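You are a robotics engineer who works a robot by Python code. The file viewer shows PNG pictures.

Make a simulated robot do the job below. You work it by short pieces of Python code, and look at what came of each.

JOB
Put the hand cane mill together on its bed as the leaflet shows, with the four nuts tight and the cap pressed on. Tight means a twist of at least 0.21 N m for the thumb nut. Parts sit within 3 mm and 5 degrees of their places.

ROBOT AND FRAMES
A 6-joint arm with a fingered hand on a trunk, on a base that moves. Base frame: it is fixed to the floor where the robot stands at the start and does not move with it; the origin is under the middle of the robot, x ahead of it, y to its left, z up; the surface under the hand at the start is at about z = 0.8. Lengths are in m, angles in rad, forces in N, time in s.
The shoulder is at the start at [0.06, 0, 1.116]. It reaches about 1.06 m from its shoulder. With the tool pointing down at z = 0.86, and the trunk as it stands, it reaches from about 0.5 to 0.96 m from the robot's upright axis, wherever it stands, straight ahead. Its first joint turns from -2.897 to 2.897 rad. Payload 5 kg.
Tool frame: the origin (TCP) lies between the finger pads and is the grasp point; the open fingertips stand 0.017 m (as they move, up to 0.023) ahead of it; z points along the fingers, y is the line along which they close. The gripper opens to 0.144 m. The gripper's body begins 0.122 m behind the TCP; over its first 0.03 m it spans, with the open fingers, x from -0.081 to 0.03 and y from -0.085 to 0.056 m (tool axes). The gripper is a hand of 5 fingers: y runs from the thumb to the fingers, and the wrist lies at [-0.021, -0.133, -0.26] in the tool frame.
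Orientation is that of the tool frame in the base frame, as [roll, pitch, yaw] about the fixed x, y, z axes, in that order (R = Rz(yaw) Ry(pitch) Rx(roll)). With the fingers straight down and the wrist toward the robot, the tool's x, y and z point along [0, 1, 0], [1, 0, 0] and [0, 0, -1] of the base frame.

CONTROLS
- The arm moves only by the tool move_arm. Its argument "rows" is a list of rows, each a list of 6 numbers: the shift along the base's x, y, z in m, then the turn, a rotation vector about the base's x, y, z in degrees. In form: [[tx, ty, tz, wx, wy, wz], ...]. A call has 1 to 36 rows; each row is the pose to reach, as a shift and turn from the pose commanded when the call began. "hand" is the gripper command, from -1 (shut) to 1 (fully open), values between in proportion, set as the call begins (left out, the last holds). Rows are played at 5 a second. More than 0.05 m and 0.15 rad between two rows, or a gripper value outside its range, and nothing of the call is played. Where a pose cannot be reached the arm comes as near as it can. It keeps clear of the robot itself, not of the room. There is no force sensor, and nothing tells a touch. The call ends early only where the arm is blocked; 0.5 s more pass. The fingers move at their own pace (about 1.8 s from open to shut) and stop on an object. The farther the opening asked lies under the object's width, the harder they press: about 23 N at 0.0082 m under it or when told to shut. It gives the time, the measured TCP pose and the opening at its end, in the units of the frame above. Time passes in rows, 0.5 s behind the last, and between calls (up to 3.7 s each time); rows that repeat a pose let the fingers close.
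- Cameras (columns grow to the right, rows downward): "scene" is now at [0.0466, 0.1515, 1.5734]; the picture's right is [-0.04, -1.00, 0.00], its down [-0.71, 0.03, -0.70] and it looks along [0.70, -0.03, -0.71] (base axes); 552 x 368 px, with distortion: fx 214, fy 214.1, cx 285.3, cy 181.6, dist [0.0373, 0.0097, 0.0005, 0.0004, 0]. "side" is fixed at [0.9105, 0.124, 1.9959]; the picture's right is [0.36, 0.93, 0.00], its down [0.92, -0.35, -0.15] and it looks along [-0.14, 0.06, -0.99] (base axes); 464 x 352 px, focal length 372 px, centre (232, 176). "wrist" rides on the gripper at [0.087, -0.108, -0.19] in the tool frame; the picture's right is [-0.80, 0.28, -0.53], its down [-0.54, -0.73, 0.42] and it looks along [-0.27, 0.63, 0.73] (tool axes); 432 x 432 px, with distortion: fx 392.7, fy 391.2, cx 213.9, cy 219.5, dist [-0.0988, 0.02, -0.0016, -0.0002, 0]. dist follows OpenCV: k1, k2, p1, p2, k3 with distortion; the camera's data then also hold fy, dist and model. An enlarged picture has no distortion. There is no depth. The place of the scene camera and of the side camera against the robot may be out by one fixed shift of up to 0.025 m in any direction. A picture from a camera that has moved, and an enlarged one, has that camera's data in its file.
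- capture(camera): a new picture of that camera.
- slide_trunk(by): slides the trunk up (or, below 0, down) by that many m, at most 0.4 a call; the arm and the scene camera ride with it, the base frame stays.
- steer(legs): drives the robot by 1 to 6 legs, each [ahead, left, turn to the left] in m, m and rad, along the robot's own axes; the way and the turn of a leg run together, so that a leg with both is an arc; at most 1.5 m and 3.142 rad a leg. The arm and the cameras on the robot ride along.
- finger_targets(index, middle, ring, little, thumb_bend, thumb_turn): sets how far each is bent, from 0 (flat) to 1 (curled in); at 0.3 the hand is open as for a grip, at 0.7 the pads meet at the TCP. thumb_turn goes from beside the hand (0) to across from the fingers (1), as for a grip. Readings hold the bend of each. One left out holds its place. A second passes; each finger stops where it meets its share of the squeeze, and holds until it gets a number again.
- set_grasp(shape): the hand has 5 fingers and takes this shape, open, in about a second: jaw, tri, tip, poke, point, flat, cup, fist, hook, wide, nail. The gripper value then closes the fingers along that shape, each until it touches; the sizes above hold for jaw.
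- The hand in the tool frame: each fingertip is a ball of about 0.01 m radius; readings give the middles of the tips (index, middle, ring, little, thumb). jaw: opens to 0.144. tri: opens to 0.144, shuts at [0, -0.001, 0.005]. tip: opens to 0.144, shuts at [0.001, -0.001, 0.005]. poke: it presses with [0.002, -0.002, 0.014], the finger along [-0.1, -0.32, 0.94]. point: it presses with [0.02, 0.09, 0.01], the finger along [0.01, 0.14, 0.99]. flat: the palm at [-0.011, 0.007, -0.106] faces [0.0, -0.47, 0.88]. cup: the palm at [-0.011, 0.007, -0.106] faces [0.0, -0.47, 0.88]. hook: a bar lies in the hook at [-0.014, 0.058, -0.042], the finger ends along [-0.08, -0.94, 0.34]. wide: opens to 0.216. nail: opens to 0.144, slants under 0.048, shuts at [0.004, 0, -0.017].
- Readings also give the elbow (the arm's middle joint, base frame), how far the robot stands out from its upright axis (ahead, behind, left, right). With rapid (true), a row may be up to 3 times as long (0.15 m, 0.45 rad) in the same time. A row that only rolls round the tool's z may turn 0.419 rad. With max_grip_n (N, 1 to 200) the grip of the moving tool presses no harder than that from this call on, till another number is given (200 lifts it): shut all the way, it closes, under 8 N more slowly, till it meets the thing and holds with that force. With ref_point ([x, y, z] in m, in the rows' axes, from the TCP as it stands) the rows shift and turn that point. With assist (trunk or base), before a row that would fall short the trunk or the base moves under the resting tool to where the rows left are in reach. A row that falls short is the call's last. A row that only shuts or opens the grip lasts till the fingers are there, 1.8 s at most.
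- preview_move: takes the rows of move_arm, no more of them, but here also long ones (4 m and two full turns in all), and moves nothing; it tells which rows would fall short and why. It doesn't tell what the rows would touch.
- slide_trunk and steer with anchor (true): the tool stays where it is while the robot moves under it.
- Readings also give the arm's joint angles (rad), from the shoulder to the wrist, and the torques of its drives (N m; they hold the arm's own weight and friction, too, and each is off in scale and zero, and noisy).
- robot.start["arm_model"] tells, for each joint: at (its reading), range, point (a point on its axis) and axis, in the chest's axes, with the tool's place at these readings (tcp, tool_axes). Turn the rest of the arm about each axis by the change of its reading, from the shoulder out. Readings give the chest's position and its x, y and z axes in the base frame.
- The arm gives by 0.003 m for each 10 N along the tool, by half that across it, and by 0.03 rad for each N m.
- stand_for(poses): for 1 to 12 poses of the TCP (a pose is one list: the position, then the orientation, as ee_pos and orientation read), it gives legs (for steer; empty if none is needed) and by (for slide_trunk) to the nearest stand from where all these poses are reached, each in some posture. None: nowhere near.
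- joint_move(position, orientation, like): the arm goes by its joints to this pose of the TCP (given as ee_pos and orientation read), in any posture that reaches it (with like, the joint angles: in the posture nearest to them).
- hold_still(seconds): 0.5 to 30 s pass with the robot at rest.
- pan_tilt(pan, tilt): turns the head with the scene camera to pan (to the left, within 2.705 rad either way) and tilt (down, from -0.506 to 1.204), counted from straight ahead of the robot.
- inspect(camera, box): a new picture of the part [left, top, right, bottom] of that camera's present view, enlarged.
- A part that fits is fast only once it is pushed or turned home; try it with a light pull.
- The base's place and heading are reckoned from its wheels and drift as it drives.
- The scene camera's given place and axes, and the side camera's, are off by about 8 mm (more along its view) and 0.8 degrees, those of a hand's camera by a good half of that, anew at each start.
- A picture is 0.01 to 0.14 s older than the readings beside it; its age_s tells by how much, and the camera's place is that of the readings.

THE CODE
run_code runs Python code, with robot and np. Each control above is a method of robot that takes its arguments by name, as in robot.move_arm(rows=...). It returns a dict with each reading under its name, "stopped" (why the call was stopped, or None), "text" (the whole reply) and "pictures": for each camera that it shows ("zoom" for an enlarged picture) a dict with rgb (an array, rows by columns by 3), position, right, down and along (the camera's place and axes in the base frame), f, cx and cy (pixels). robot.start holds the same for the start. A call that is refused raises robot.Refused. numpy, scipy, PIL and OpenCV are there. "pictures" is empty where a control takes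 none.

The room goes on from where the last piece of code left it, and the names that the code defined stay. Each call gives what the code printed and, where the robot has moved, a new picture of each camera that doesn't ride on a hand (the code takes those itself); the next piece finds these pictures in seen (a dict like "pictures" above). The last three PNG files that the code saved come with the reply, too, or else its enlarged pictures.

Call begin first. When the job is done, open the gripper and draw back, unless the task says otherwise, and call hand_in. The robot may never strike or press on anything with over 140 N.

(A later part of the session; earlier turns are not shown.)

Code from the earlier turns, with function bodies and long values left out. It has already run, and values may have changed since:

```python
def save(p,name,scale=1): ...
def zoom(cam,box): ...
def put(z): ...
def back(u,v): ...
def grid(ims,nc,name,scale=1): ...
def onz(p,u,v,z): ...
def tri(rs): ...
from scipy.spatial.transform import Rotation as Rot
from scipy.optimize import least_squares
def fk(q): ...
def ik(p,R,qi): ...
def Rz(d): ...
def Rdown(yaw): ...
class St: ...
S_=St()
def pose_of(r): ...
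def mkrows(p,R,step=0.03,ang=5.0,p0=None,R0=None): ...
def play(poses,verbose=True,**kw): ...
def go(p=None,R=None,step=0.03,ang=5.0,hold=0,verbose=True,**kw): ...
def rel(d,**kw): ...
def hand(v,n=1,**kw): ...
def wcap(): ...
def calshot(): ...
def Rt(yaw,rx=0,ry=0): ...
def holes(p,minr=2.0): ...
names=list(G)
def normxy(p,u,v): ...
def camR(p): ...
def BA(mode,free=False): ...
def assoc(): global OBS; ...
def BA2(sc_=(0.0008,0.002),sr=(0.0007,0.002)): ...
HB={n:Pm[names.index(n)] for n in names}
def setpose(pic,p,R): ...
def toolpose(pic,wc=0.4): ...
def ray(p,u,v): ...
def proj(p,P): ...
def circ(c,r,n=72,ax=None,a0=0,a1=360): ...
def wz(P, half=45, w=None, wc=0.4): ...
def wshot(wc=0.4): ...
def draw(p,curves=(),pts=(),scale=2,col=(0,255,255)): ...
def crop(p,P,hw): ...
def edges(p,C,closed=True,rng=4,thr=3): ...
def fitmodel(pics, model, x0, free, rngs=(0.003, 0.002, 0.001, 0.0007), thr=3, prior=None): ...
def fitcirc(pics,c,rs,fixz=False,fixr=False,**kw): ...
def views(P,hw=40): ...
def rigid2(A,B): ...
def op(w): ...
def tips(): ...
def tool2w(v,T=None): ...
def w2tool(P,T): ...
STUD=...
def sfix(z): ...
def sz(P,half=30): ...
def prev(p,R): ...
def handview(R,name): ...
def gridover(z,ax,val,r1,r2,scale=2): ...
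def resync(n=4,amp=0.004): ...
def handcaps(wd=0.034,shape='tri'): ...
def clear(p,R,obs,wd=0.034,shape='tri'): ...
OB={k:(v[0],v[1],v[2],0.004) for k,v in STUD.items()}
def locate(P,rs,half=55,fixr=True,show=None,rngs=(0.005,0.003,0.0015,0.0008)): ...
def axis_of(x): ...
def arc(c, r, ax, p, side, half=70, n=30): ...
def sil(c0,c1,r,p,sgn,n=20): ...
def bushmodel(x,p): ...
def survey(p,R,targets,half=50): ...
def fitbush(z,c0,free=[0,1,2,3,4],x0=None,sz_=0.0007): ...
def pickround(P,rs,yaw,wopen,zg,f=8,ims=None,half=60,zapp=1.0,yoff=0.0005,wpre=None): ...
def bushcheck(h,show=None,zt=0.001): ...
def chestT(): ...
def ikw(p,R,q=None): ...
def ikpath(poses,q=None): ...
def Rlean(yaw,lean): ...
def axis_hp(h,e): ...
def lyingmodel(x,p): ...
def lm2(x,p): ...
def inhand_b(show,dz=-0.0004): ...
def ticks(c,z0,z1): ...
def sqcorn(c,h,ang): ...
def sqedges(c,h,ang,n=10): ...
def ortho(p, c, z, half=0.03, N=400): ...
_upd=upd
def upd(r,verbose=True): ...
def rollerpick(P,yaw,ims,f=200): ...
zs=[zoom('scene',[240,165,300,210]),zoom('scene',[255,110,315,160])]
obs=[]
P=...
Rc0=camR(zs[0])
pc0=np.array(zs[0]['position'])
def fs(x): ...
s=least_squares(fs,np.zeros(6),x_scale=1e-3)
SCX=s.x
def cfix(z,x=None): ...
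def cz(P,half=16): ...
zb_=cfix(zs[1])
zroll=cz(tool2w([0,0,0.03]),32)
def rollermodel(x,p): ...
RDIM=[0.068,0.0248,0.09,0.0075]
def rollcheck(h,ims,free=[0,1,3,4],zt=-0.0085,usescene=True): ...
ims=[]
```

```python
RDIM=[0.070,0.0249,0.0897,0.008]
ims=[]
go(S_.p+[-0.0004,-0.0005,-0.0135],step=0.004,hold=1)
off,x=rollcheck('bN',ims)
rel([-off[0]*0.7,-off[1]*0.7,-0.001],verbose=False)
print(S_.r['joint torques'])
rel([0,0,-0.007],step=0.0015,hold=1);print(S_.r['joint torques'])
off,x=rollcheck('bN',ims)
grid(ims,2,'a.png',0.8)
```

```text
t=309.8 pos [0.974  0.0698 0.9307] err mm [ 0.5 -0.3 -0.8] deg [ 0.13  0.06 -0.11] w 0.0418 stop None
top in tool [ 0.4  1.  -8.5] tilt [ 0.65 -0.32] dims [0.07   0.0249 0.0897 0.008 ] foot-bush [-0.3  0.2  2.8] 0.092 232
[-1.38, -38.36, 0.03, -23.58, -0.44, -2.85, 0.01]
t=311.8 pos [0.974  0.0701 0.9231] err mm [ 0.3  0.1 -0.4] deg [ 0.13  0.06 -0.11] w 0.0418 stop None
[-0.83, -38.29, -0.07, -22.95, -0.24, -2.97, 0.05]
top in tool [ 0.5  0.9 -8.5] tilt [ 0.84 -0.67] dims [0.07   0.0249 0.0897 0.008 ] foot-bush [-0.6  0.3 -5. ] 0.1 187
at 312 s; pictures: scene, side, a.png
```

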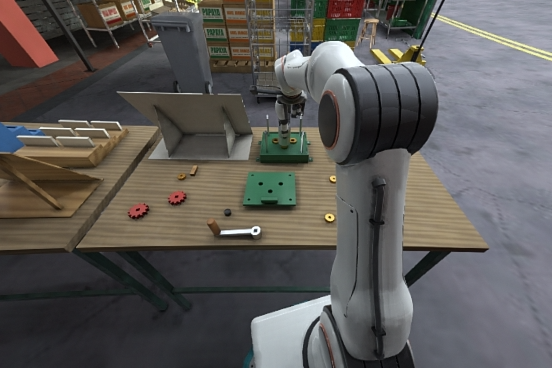

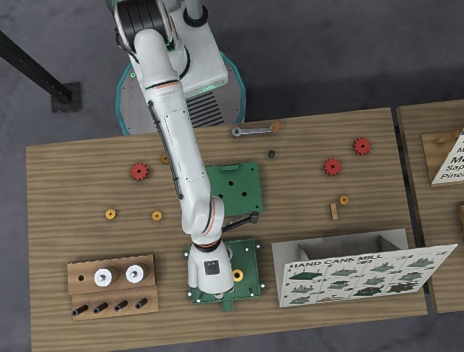

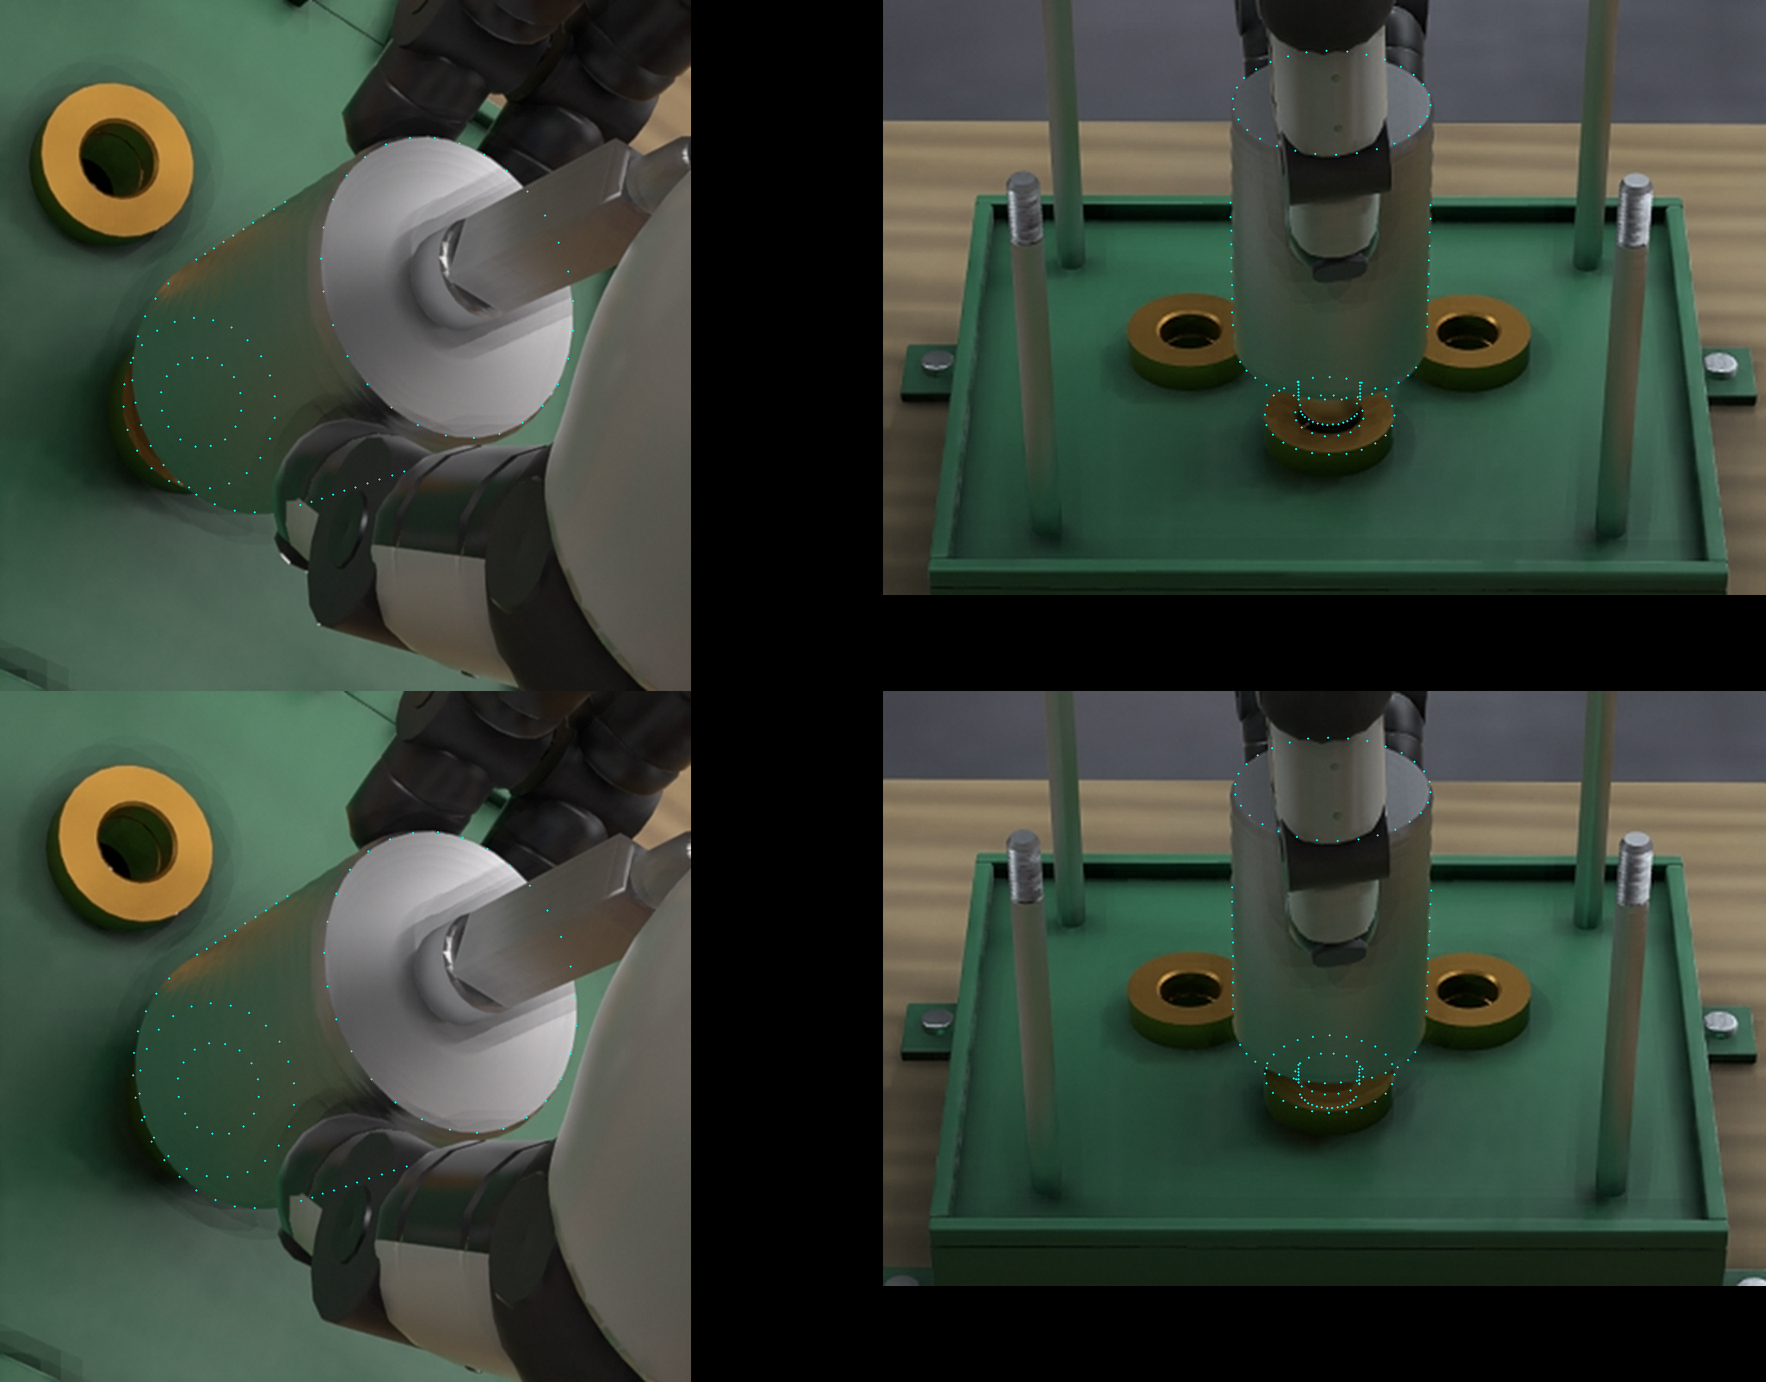

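```python
ims=[]
rel([-0.0006,0.0004,-0.0145],step=0.002,hold=1);print(S_.r['joint torques'])
hand(op(0.066),n=2)
rel([0,0,0.04],step=0.008,verbose=False)
rel([0,0,0.08],step=0.02,hold=1)
def seatcheck(h,ims):
    top=HB[h]+[0,0,0.078];w=wshot();z=wz(top-[0,0,0.02],70,w);c=cz(top-[0,0,0.025],18)
    x,e,n=fitmodel([z,c],rollermodel,np.r_[top,0,0,RDIM],[0,1,2,3,4],rngs=(0.003,0.002,0.001,0.0007),thr=2)
    print(h,'top - place',np.round((x[:3]-top)*1e3,1),'tilt',np.round(np.degrees(x[3:5]),2),round(e,3))
    for q in (z,c): ims.append(draw(q,[C[::2] for C,_ in rollermodel(x,q)],scale=1))
seatcheck('bN',ims);grid(ims,2,'a.png',1.5)
OB2=dict(OB);OB2['rN']=(*HB['bN'][:2],0.917,0.025);OB2['sN']=(*HB['bN'][:2],0.98,0.008)
for h in('bL','bR'):
    print(h,[(y,round(clear(np.r_[HB[h][:2],0.909],Rdown(y),OB2,0.06)[0]*1e3),clear(np.r_[HB[h][:2],0.909],Rdown(y),OB2,0.06)[1]) for y in range(-65,66,5)])
```

```text
t=314.0 pos [0.975  0.0715 0.9092] err mm [1.9 1.1 0.2] deg [ 0.16 -0.08 -0.11] w 0.0425 stop None
[-0.76, -35.72, -0.17, -21.11, -0.38, -2.45, 0.04]
t=315.8 pos [0.9736 0.0705 0.908 ] err mm [ 0.5  0.1 -1. ] deg [ 0.19  0.04 -0.11] w 0.0663 stop None
t=319.0 pos [0.9735 0.0694 1.0284] err mm [ 0.4 -1.  -0.6] deg [ 0.19  0.04 -0.11] w 0.0663 stop None
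bN top - place [-0.5  0.2  1.2] tilt [ 0. -0.] 0.092
bL [(-65, -14, 'sN'), (-60, -15, 'sN'), (-55, -16, 'sN'), (-50, -14, 'sN'), (-45, -10, 'sN'), (-40, -6, 'sN'), (-35, -2, 'sN'), (-30, 3, 'sN'), (-25, 5, 'sN'), (-20, 5, 'rN'), (-15, 2, 'rN'), (-10, -2, 'rN'), (-5, -5, 'rN'), (0, -9, 'rN'), (5, -13, 'FL'), (10, -17, 'rN'), (15, -20, 'rN'), (20, -24, 'rN'), (25, -27, 'rN'), (30, -28, 'rN'), (35, -27, 'rN'), (40, -25, 'rN'), (45, -22, 'rN'), (50, -18, 'rN'), (55, -14, 'rN'), (60, -10, 'rN'), (65, -6, 'rN')]
bR [(-65, -27, 'rN'), (-60, -28, 'rN'), (-55, -27, 'rN'), (-50, -25, 'rN'), (-45, -22, 'rN'), (-40, -18, 'rN'), (-35, -14, 'rN'), (-30, -10, 'rN'), (-25, -6, 'rN'), (-20, -2, 'rN'), (-15, 2, 'FR'), (-10, -1, 'FR'), (-5, -3, 'FR'), (0, -3, 'FR'), (5, -3, 'FR'), (10, -2, 'FR'), (15, 0, 'FR'), (20, 2, 'FR'), (25, 4, 'FR'), (30, 6, 'FR'), (35, 7, 'FR'), (40, 8, 'FR'), (45, 9, 'FR'), (50, 7, 'rN'), (55, 4, 'rN'), (60, 0, 'rN'), (65, -3, 'rN')]
at 319 s; pictures: scene, side, a.png
```

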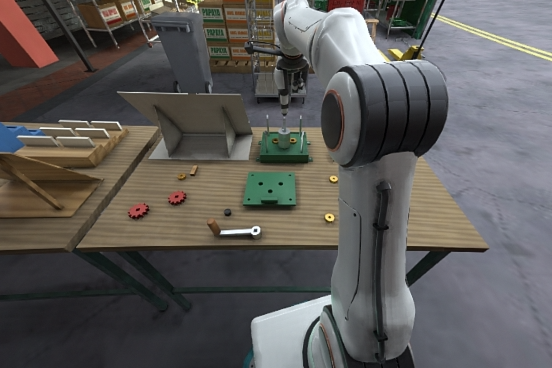

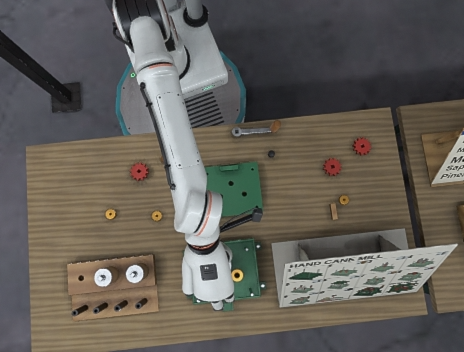

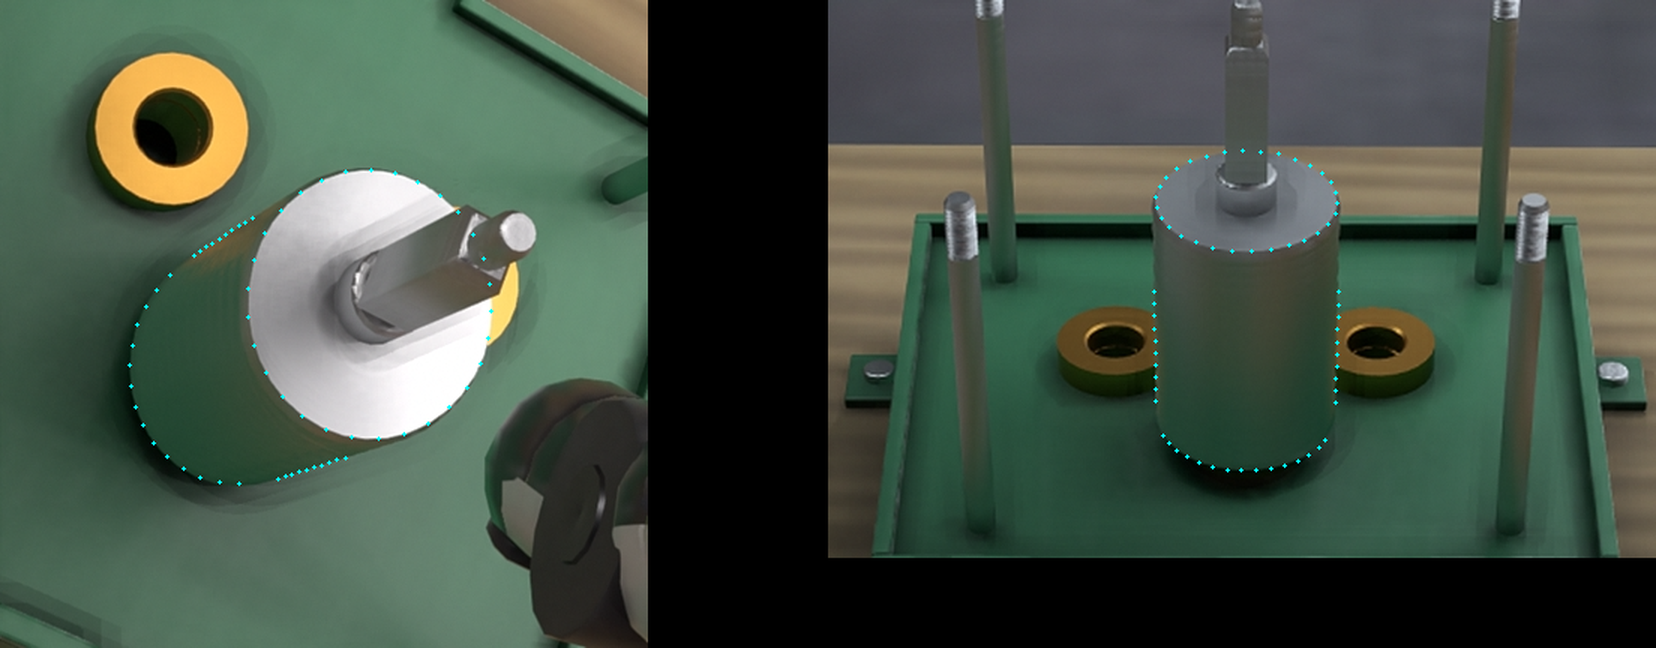

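```python
P2=np.array([0.8843,-0.2572,0.8952])
ikpath([(P2+[0,0,0.135],Rdown(-48)),(P2,Rdown(-48)),(P2+[0,0,0.16],Rdown(-48)),((0.98,-0.06,1.05),Rdown(42)),(np.r_[HB['bR'][:2],1.05],Rdown(42)),(np.r_[HB['bR'][:2],0.909],Rdown(42))])
rel([0,0,0.02],verbose=False)
ims=[];P=rollerpick(P2,-48,ims,f=20)
rel([0,0,0.012],step=0.003,hold=1);print(tips())
ims.append(wz(P+[0,0,0.012],85))
rel([0,0,0.03],step=0.005,verbose=False)
rel([0,0,0.12],step=0.025)
grid(ims,4,'a.png',1)
```

```text
[ 0.8843 -0.2572  1.0302] q [ 0.53  0.4   0.    1.21 -0.52  1.08  0.1 ] err 0.0000 min|q6| 1.01
[ 0.8843 -0.2572  0.8952] q [ 0.53  0.44  0.    1.48 -0.5   0.72  0.32] err 0.0000 min|q6| 0.72
[ 0.8843 -0.2572  1.0552] q [ 0.53  0.41  0.    1.14 -0.53  1.16  0.06] err 0.0000 min|q6| 0.79
[ 0.98 -0.06  1.05] q [ 0.44  0.98  0.    0.21 -0.08  2.02 -1.7 ] err 0.0019 min|q6| 1.11
[1.0006 0.0246 1.05  ] q [ 0.31  1.07  0.    0.03 -0.14  2.05 -1.57] err 0.0036 min|q6| 2.05
[1.0006 0.0246 0.909 ] q [ 0.31  1.25  0.    0.03 -0.09  1.95 -1.6 ] err 0.0428 min|q6| 1.95
[-0.0007 -0.0005  0.      0.024 ] 0.125939899998516 71
t=326.3 pos [ 0.8835 -0.2563  0.886 ] err mm [-0.1  0.8 -1.2] deg [0.15 0.14 0.06] w 0.0734 stop None
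[ 0.0003 -0.0006  0.      0.024 ] 0.09222462438041626 57 [-0.0004  0.0011 -0.0087]
t=328.9 pos [ 0.8835 -0.2559  0.8861] err mm [-0.1  1.2 -1.1] deg [0.19 0.1  0.11] w 0.0439 stop None
[[ 0.0122  0.0302  0.0044]
 [-0.013   0.0301  0.0048]
 [ 0.0001 -0.0323  0.0035]]
t=330.3 pos [ 0.8832 -0.257   0.8981] err mm [-0.4  0.1 -1.1] deg [ 0.12  0.26 -0.06] w 0.042 stop None
[[ 0.0122  0.0302  0.0044]
 [-0.013   0.0301  0.0048]
 [ 0.0001 -0.0323  0.0035]]
t=333.4 pos [ 0.8828 -0.2578  1.0473] err mm [-0.8 -0.7 -1.9] deg [ 0.12  0.26 -0.06] w 0.0418 stop None
at 333 s; pictures: scene, side, a.png
```

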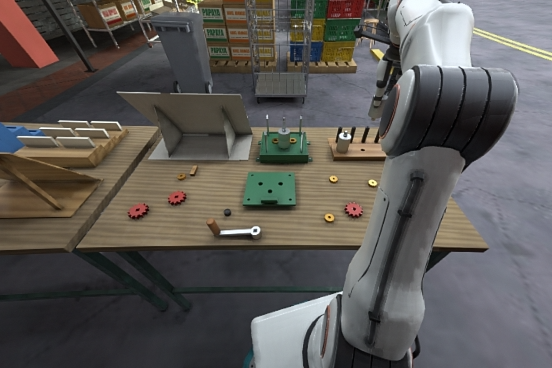

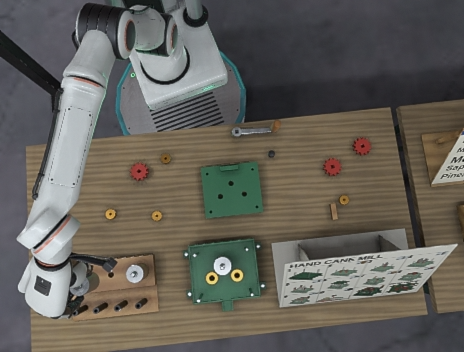

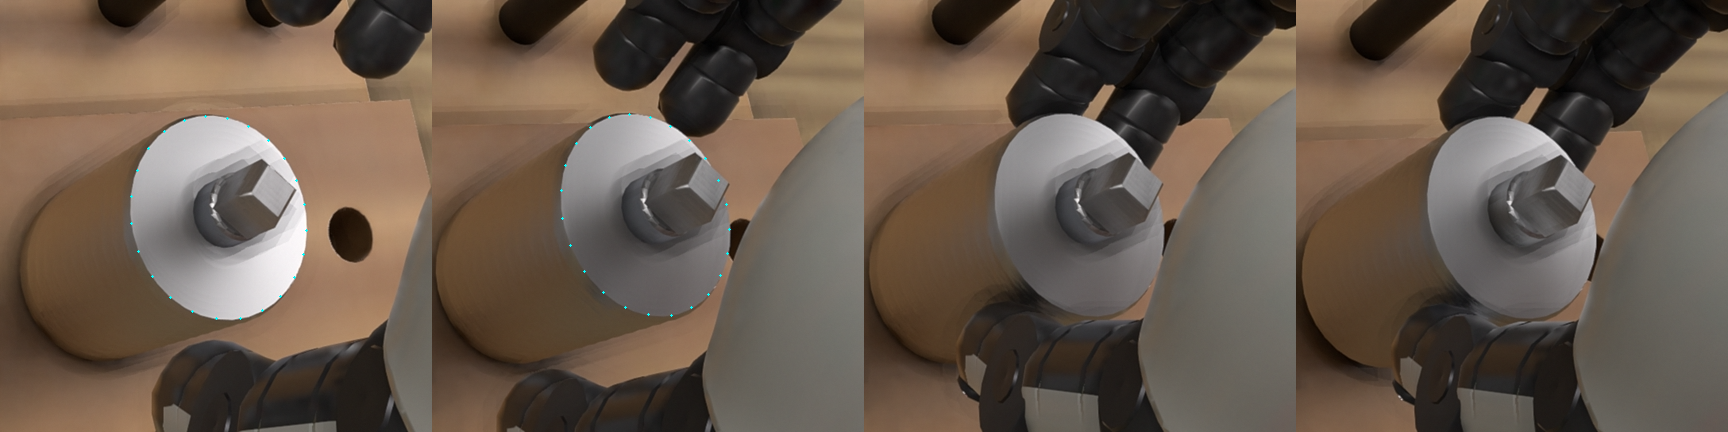

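```python
tR=HB['bR'][:2]
path=[((0.87,-0.10,1.045),Rdown(0)),((0.92,-0.03,1.045),Rdown(25)),(np.r_[tR,1.045],Rdown(28)),(np.r_[tR,0.99],Rdown(42))]
qs=ikpath(path+[(np.r_[tR,0.909],Rdown(42))])
assert min(q[3] for q in qs)>0.6
for p,R in path: go(p,R,step=0.025,verbose=False)
go(np.r_[tR,0.94],step=0.01,hold=1);print(S_.r['joint angles'])
ims=[];off,x=rollcheck('bR',ims,usescene=False);grid(ims,2,'a.png',0.9)
```

```text
[ 0.87  -0.1    1.045] q [ 0.49  0.2   0.    1.43  0.05  1.11 -0.91] err 0.0000 min|q6| 1.03
[ 0.92  -0.03   1.045] q [ 0.41  0.39  0.    1.19  0.13  1.36 -1.34] err 0.0000 min|q6| 1.16
[1.0006 0.0246 1.045 ] q [ 0.28  0.63  0.    0.82  0.04  1.46 -1.24] err 0.0000 min|q6| 1.37
[1.0006 0.0246 0.99  ] q [ 0.31  0.73  0.    0.8   0.12  1.54 -1.56] err 0.0000 min|q6| 1.49
[1.0006 0.0246 0.909 ] q [ 0.31  0.71  0.    1.02  0.24  1.33 -1.6 ] err 0.0000 min|q6| 1.33
t=342.5 pos [1.0021 0.0228 0.9405] err mm [ 1.5 -1.8  0.5] deg [ 0.23  0.25 -0.22] w 0.0418 stop None
[0.311, 0.716, 0.0, 0.942, 0.194, 1.408, -1.581]
top in tool [-0.5  0.8 -8.5] tilt [0.59 0.01] dims [0.07   0.0249 0.0897 0.008 ] foot-bush [ 0.9 -0.8 12. ] 0.105 98
at 342 s; pictures: scene, side, a.png
```

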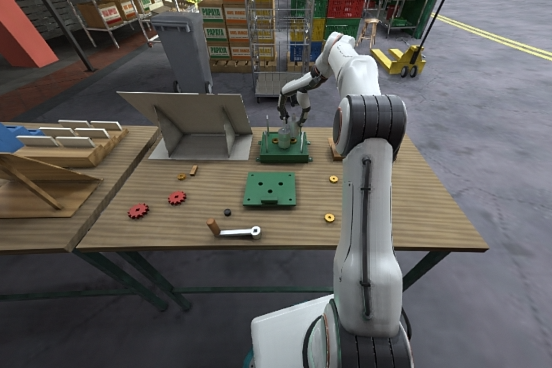

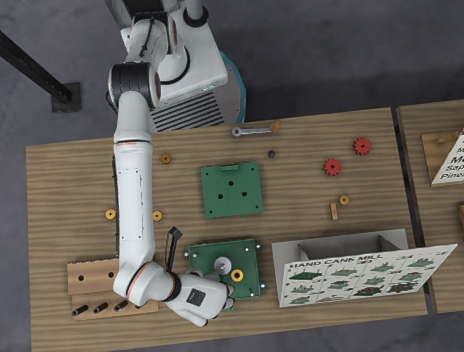

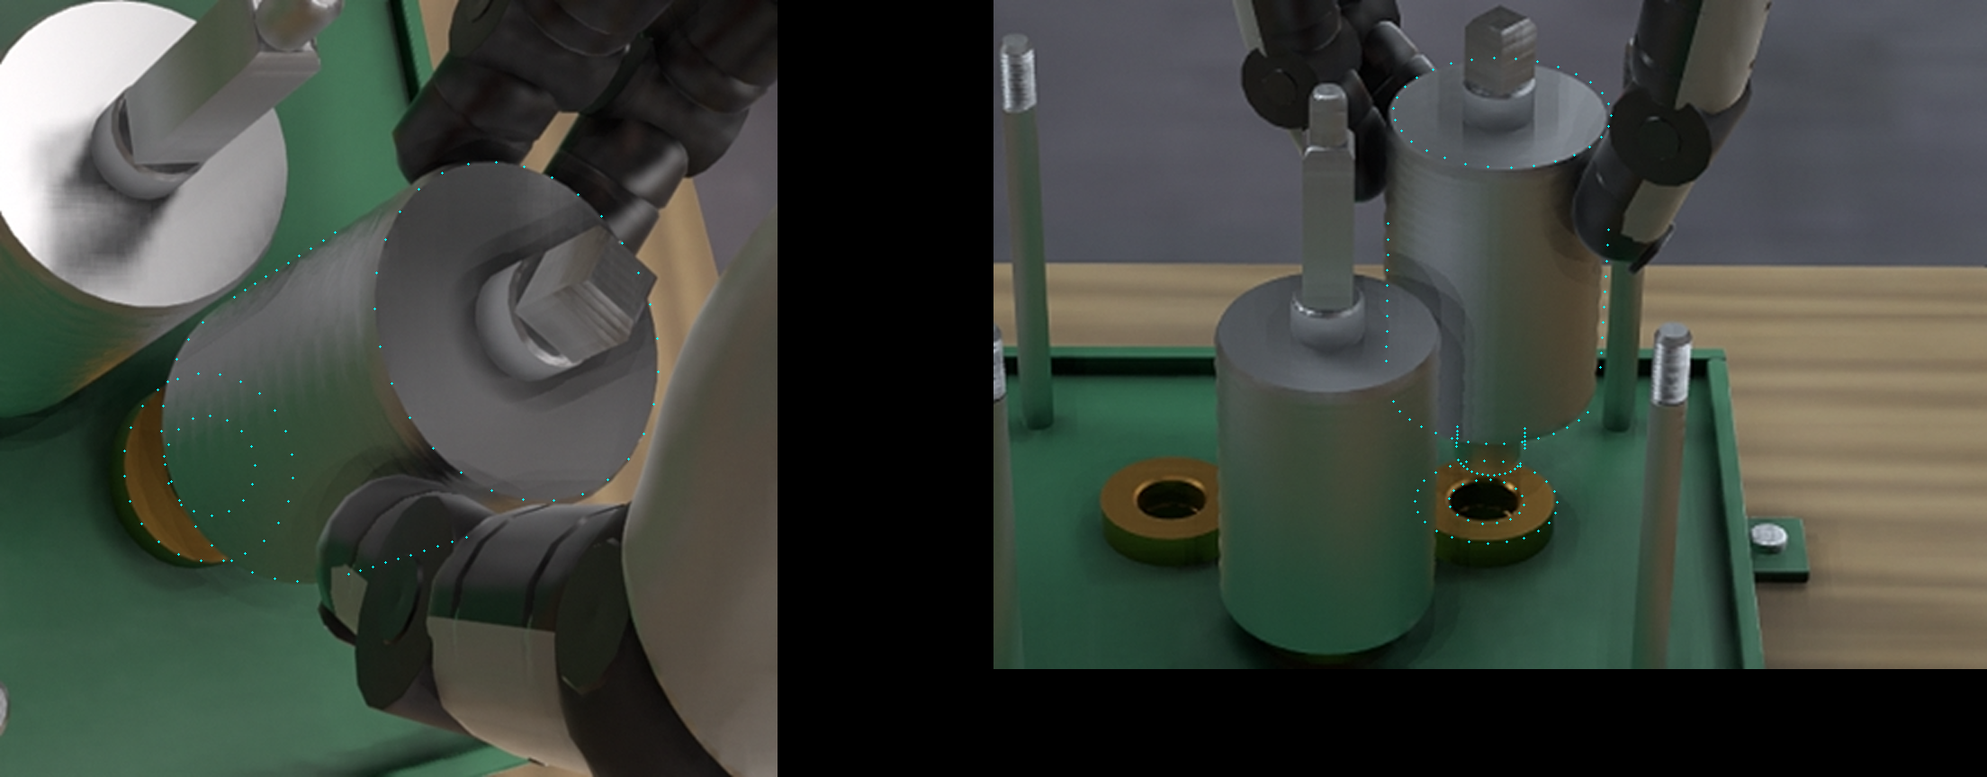

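```python
ims=[]
rel([-0.0008,0.0008,-0.0095],step=0.004,hold=1)
off,x=rollcheck('bR',ims,usescene=False)
rel([-off[0]*0.6,-off[1]*0.6,-0.001],verbose=False)
print(S_.r['joint torques'])
rel([0,0,-0.007],step=0.0015,hold=1);print(S_.r['joint torques'])
off,x=rollcheck('bR',ims,usescene=False)
grid(ims,2,'a.png',0.8)
```

```text
t=343.5 pos [1.0019 0.0245 0.9286] err mm [ 2.1 -0.9 -1.9] deg [ 0.23  0.25 -0.22] w 0.0418 stop None
top in tool [-0.4  0.8 -8.5] tilt [ 0.63 -1.31] dims [0.07   0.0249 0.0897 0.008 ] foot-bush [0.1 2.7 1.5] 0.128 79
[-0.33, -44.37, -0.04, -21.68, 3.2, 0.33, -0.03]
t=345.3 pos [1.0008 0.0231 0.9211] err mm [ 1.1 -0.7 -1.4] deg [ 0.23  0.25 -0.22] w 0.0418 stop None
[-0.75, -44.19, 0.22, -21.16, 3.22, 0.24, -0.04]
top in tool [-0.4  0.8 -8.5] tilt [ 0.43 -0.14] dims [0.07   0.0249 0.0897 0.008 ] foot-bush [-0.3 -0.7 -6.2] 0.084 83
at 345 s; pictures: scene, side, a.png
```

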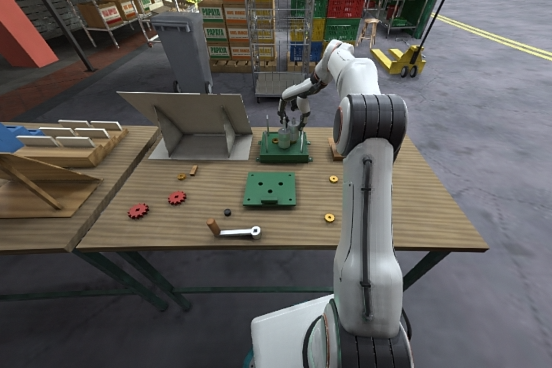

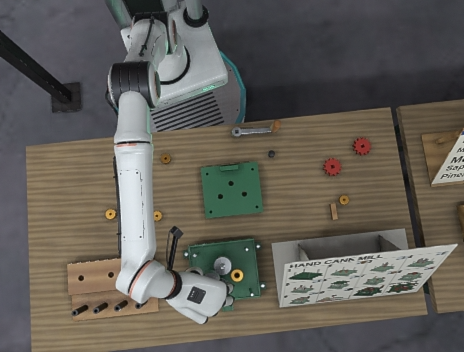

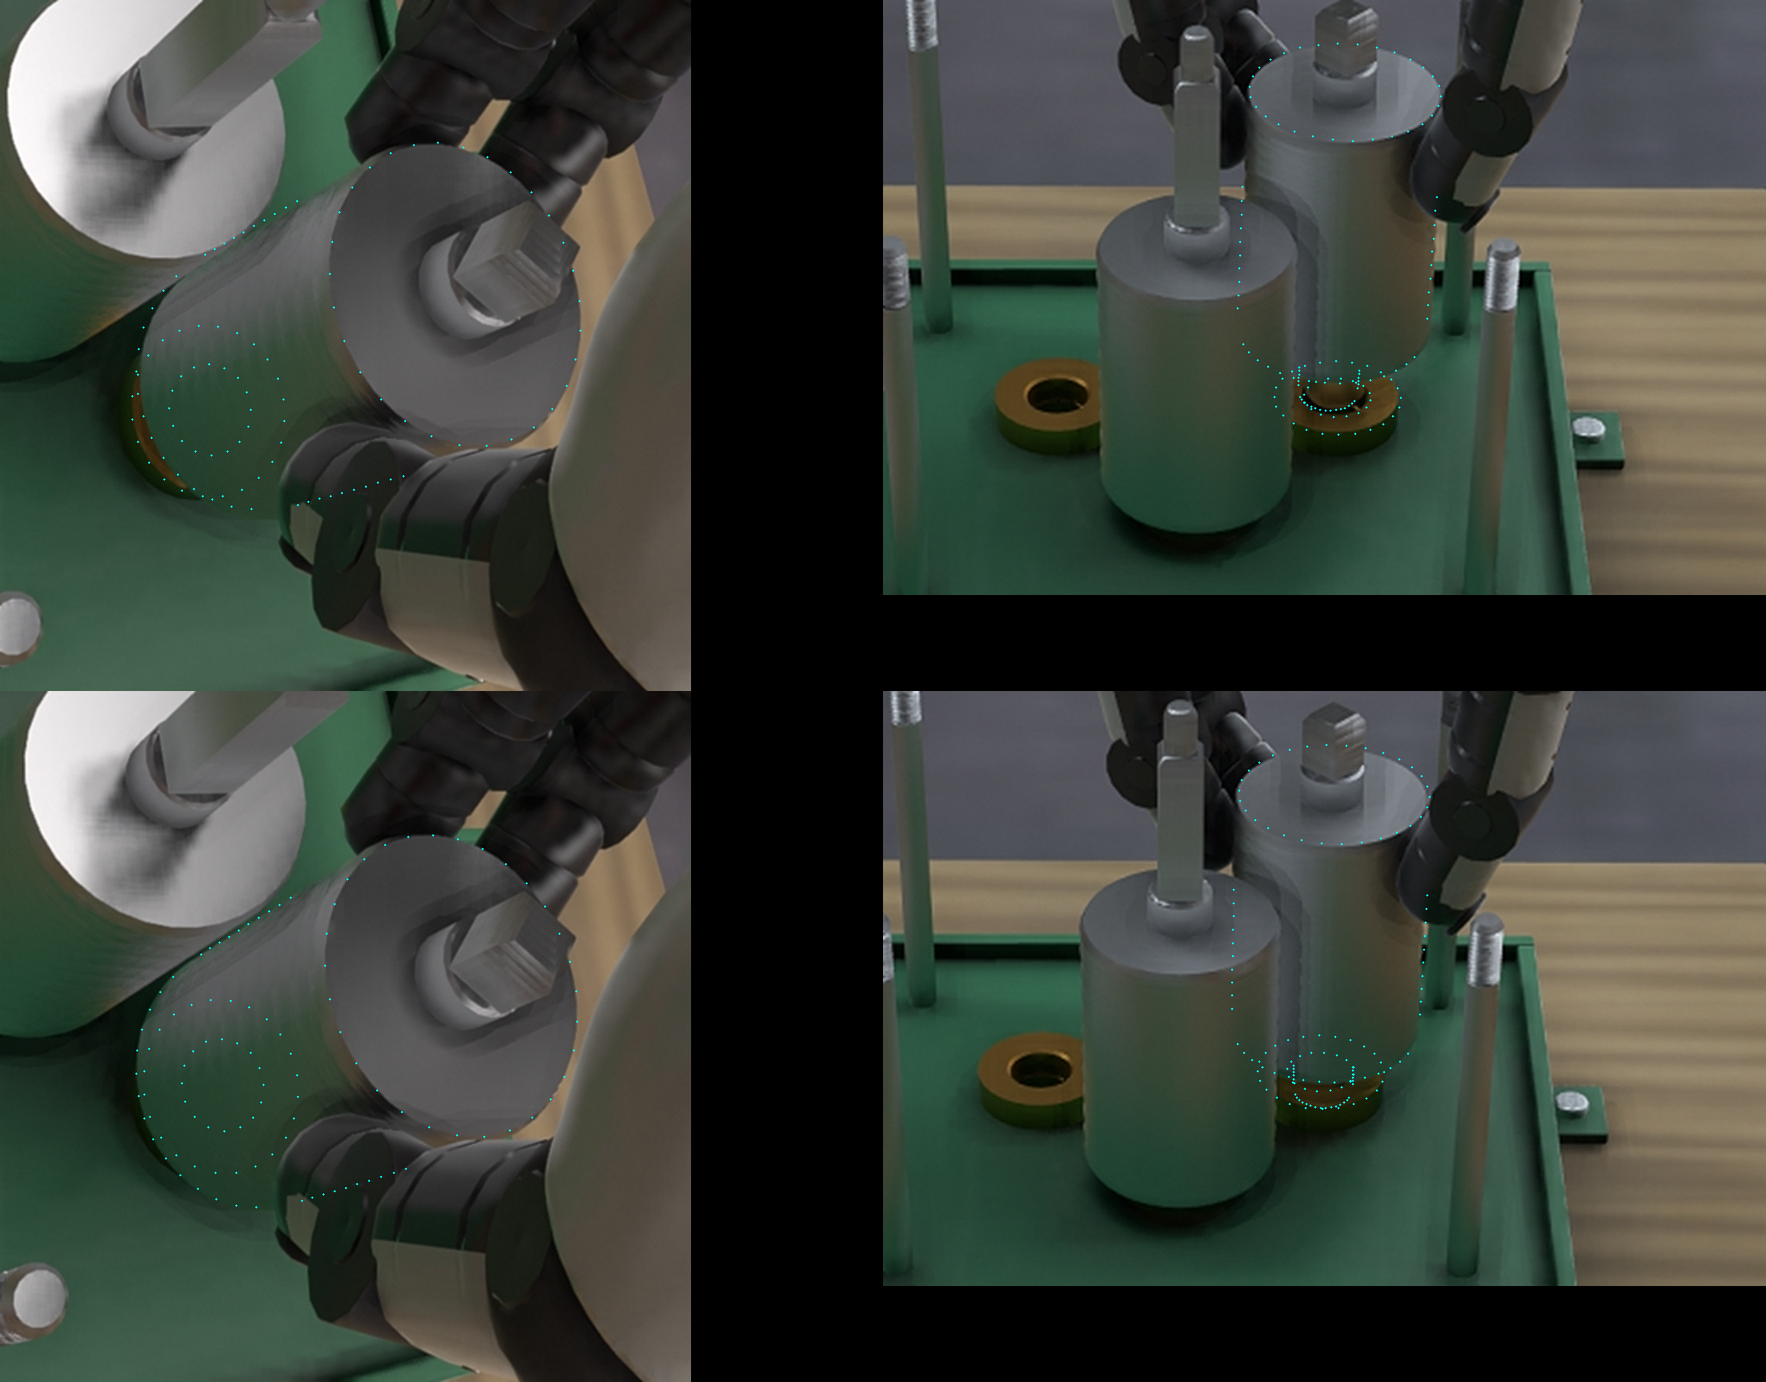

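```python
ims=[]
rel([-0.0003,0.001,-0.0125],step=0.002,hold=1);print(S_.r['joint torques'])
hand(op(0.056),n=2)
rel([0,0,0.04],step=0.008,verbose=False)
rel([0,0,0.04],step=0.02,verbose=False)
go(S_.p+[-0.02,-0.02,0.04],Rdown(25),hold=1)
seatcheck('bR',ims)
go((0.92,-0.08,1.03),Rdown(0),verbose=False)
P3=np.array([0.9076,-0.1702,0.8952])
P=rollerpick(P3,-23,ims,f=20)
rel([0,0,0.012],step=0.003,hold=1);print(tips())
ims.append(wz(P+[0,0,0.012],85))
rel([0,0,0.03],step=0.005,verbose=False)
rel([0,0,0.12],step=0.025)
grid(ims,3,'a.png',1)
```

```text
t=347.0 pos [1.0013 0.0255 0.9084] err mm [ 1.9  0.7 -1.6] deg [ 0.23  0.25 -0.22] w 0.0418 stop None
[-0.96, -43.53, -0.16, -20.74, 2.92, 0.33, 0.0]
t=348.7 pos [0.9996 0.0253 0.9081] err mm [ 0.2  0.5 -1.9] deg [ 0.23  0.25 -0.22] w 0.0551 stop None
t=352.7 pos [0.9812 0.0047 1.0297] err mm [ 1.8 -0.1 -0.3] deg [-0.03  0.21 -0.24] w 0.0551 stop None
bR top - place [-0.5  0.5  1.1] tilt [0.08 0.19] 0.073
[-0.0005 -0.0003  0.      0.024 ] 0.13760515542855 72
t=359.0 pos [ 0.9069 -0.1706  0.8877] err mm [ 0.  -0.5  0.5] deg [-0.05  0.18  0.09] w 0.0715 stop None
[-0.0003 -0.0004  0.      0.024 ] 0.15118071484817605 61 [-0.0003  0.0005 -0.0083]
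t=362.4 pos [ 0.9069 -0.1707  0.8857] err mm [ 0.  -0.6 -1.5] deg [-0.05  0.18  0.09] w 0.0396 stop None
[[ 0.0129  0.0295  0.0058]
 [-0.0119  0.0298  0.0048]
 [-0.0001 -0.0336  0.0041]]
t=364.5 pos [ 0.9084 -0.169   0.8998] err mm [1.5 1.1 0.6] deg [-0.05  0.18  0.09] w 0.0389 stop None
[[ 0.0129  0.0295  0.0058]
 [-0.012   0.0282  0.0047]
 [ 0.0004 -0.033   0.0038]]
t=368.3 pos [ 0.9082 -0.1706  1.0481] err mm [ 1.3 -0.5 -1.1] deg [-0.    0.29  0.09] w 0.0386 stop None
at 368 s; pictures: scene, side, a.png
```

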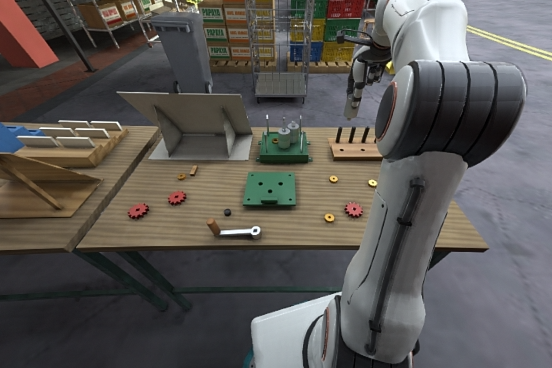

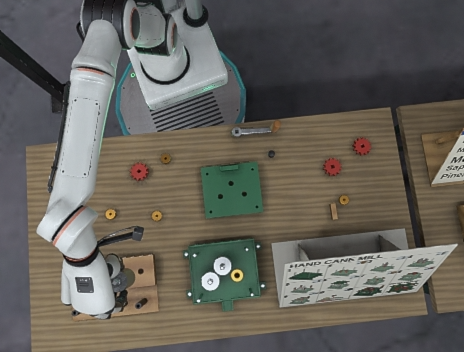

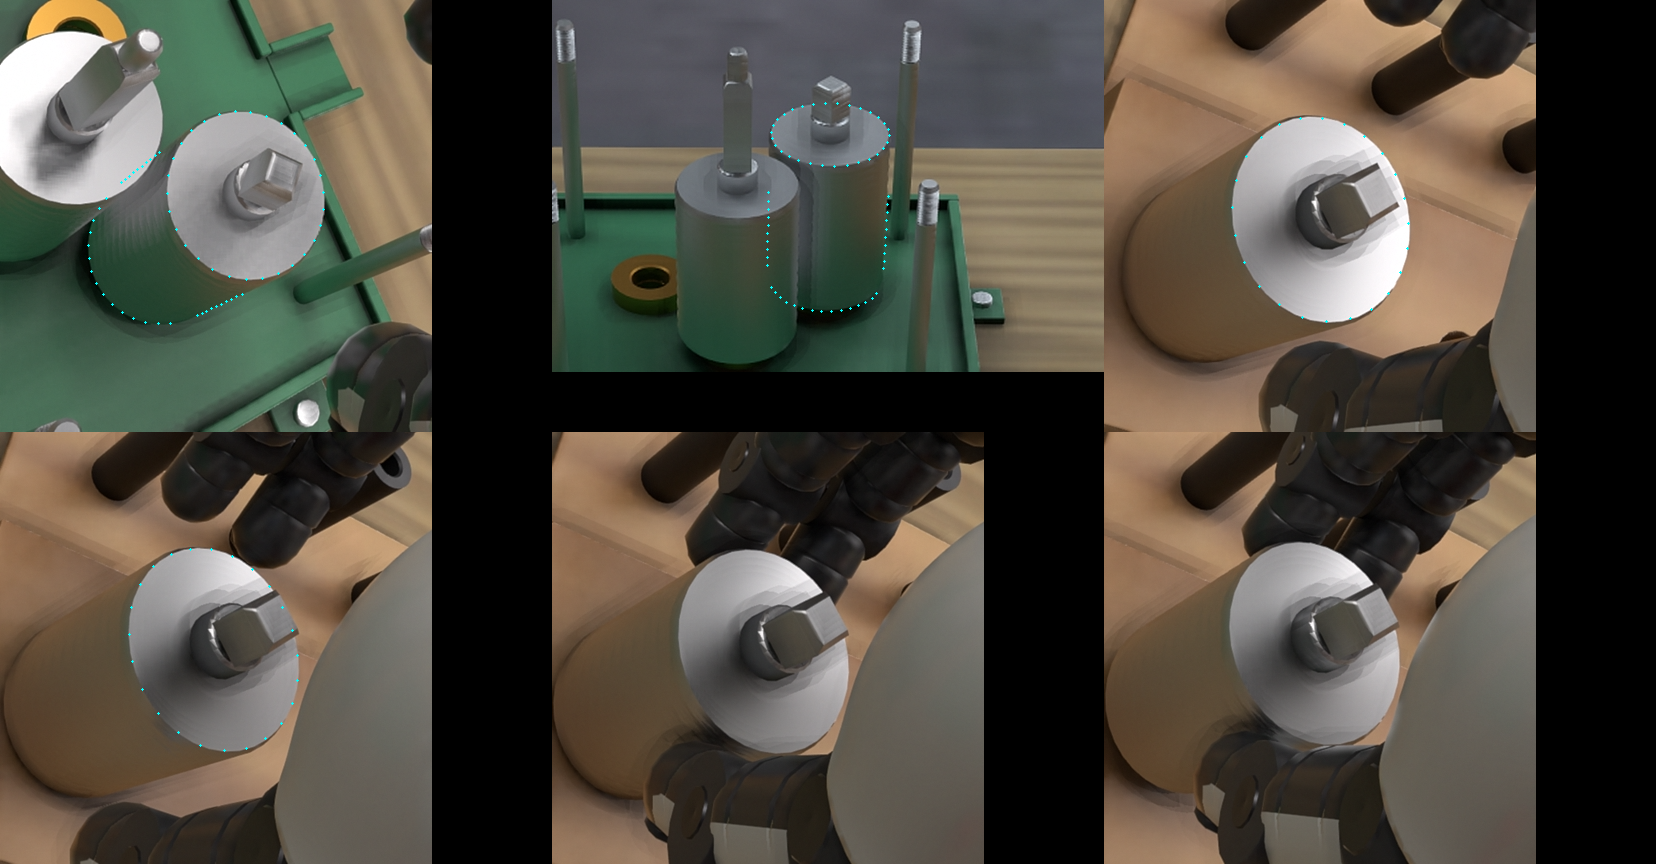

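```python
tL=HB['bL'][:2]
path=[((0.91,-0.17,1.085),Rdown(-23)),(np.r_[tL,1.085],Rdown(-23))]
qs=ikpath(path);assert min(q[3] for q in qs)>0.6
for p,R in path: go(p,R,step=0.025,verbose=False)
go(np.r_[tL,1.01],step=0.015,hold=1)
ims=[];off,x=rollcheck('bL',ims,usescene=False)
assert np.abs(off[:2]).max()<0.003
go(np.r_[tL-off[:2]*0.7,0.94],step=0.008,hold=1)
off,x=rollcheck('bL',ims,usescene=True);grid(ims,2,'a.png',0.8)
```

```text
[ 0.91  -0.17   1.085] q [ 0.48  0.36  0.    1.13 -0.27  1.18 -0.41] err 0.0000 min|q6| 1.12
[1.0199 0.0972 1.085 ] q [-0.01  0.54  0.    0.87 -0.65  1.35  0.07] err 0.0000 min|q6| 1.17
t=374.4 pos [1.0201 0.0981 1.0098] err mm [ 0.2  0.9 -0.2] deg [ 0.37  0.13 -0.02] w 0.0386 stop None
top in tool [ 1.  -0.1 -8.5] tilt [ 0.01 -0.72] dims [0.07   0.0249 0.0897 0.008 ] foot-bush [ 0.7  2.3 81.8] 0.049 99
t=376.6 pos [1.0189 0.0946 0.9393] err mm [-0.6 -1.  -0.7] deg [ 0.39  0.18 -0.08] w 0.0386 stop None
top in tool [ 1.  -0.1 -8.5] tilt [ 0.23 -0.85] dims [0.07   0.0249 0.0897 0.008 ] foot-bush [-0.7  0.3 11.7] 0.107 194
at 377 s; pictures: scene, side, a.png
```

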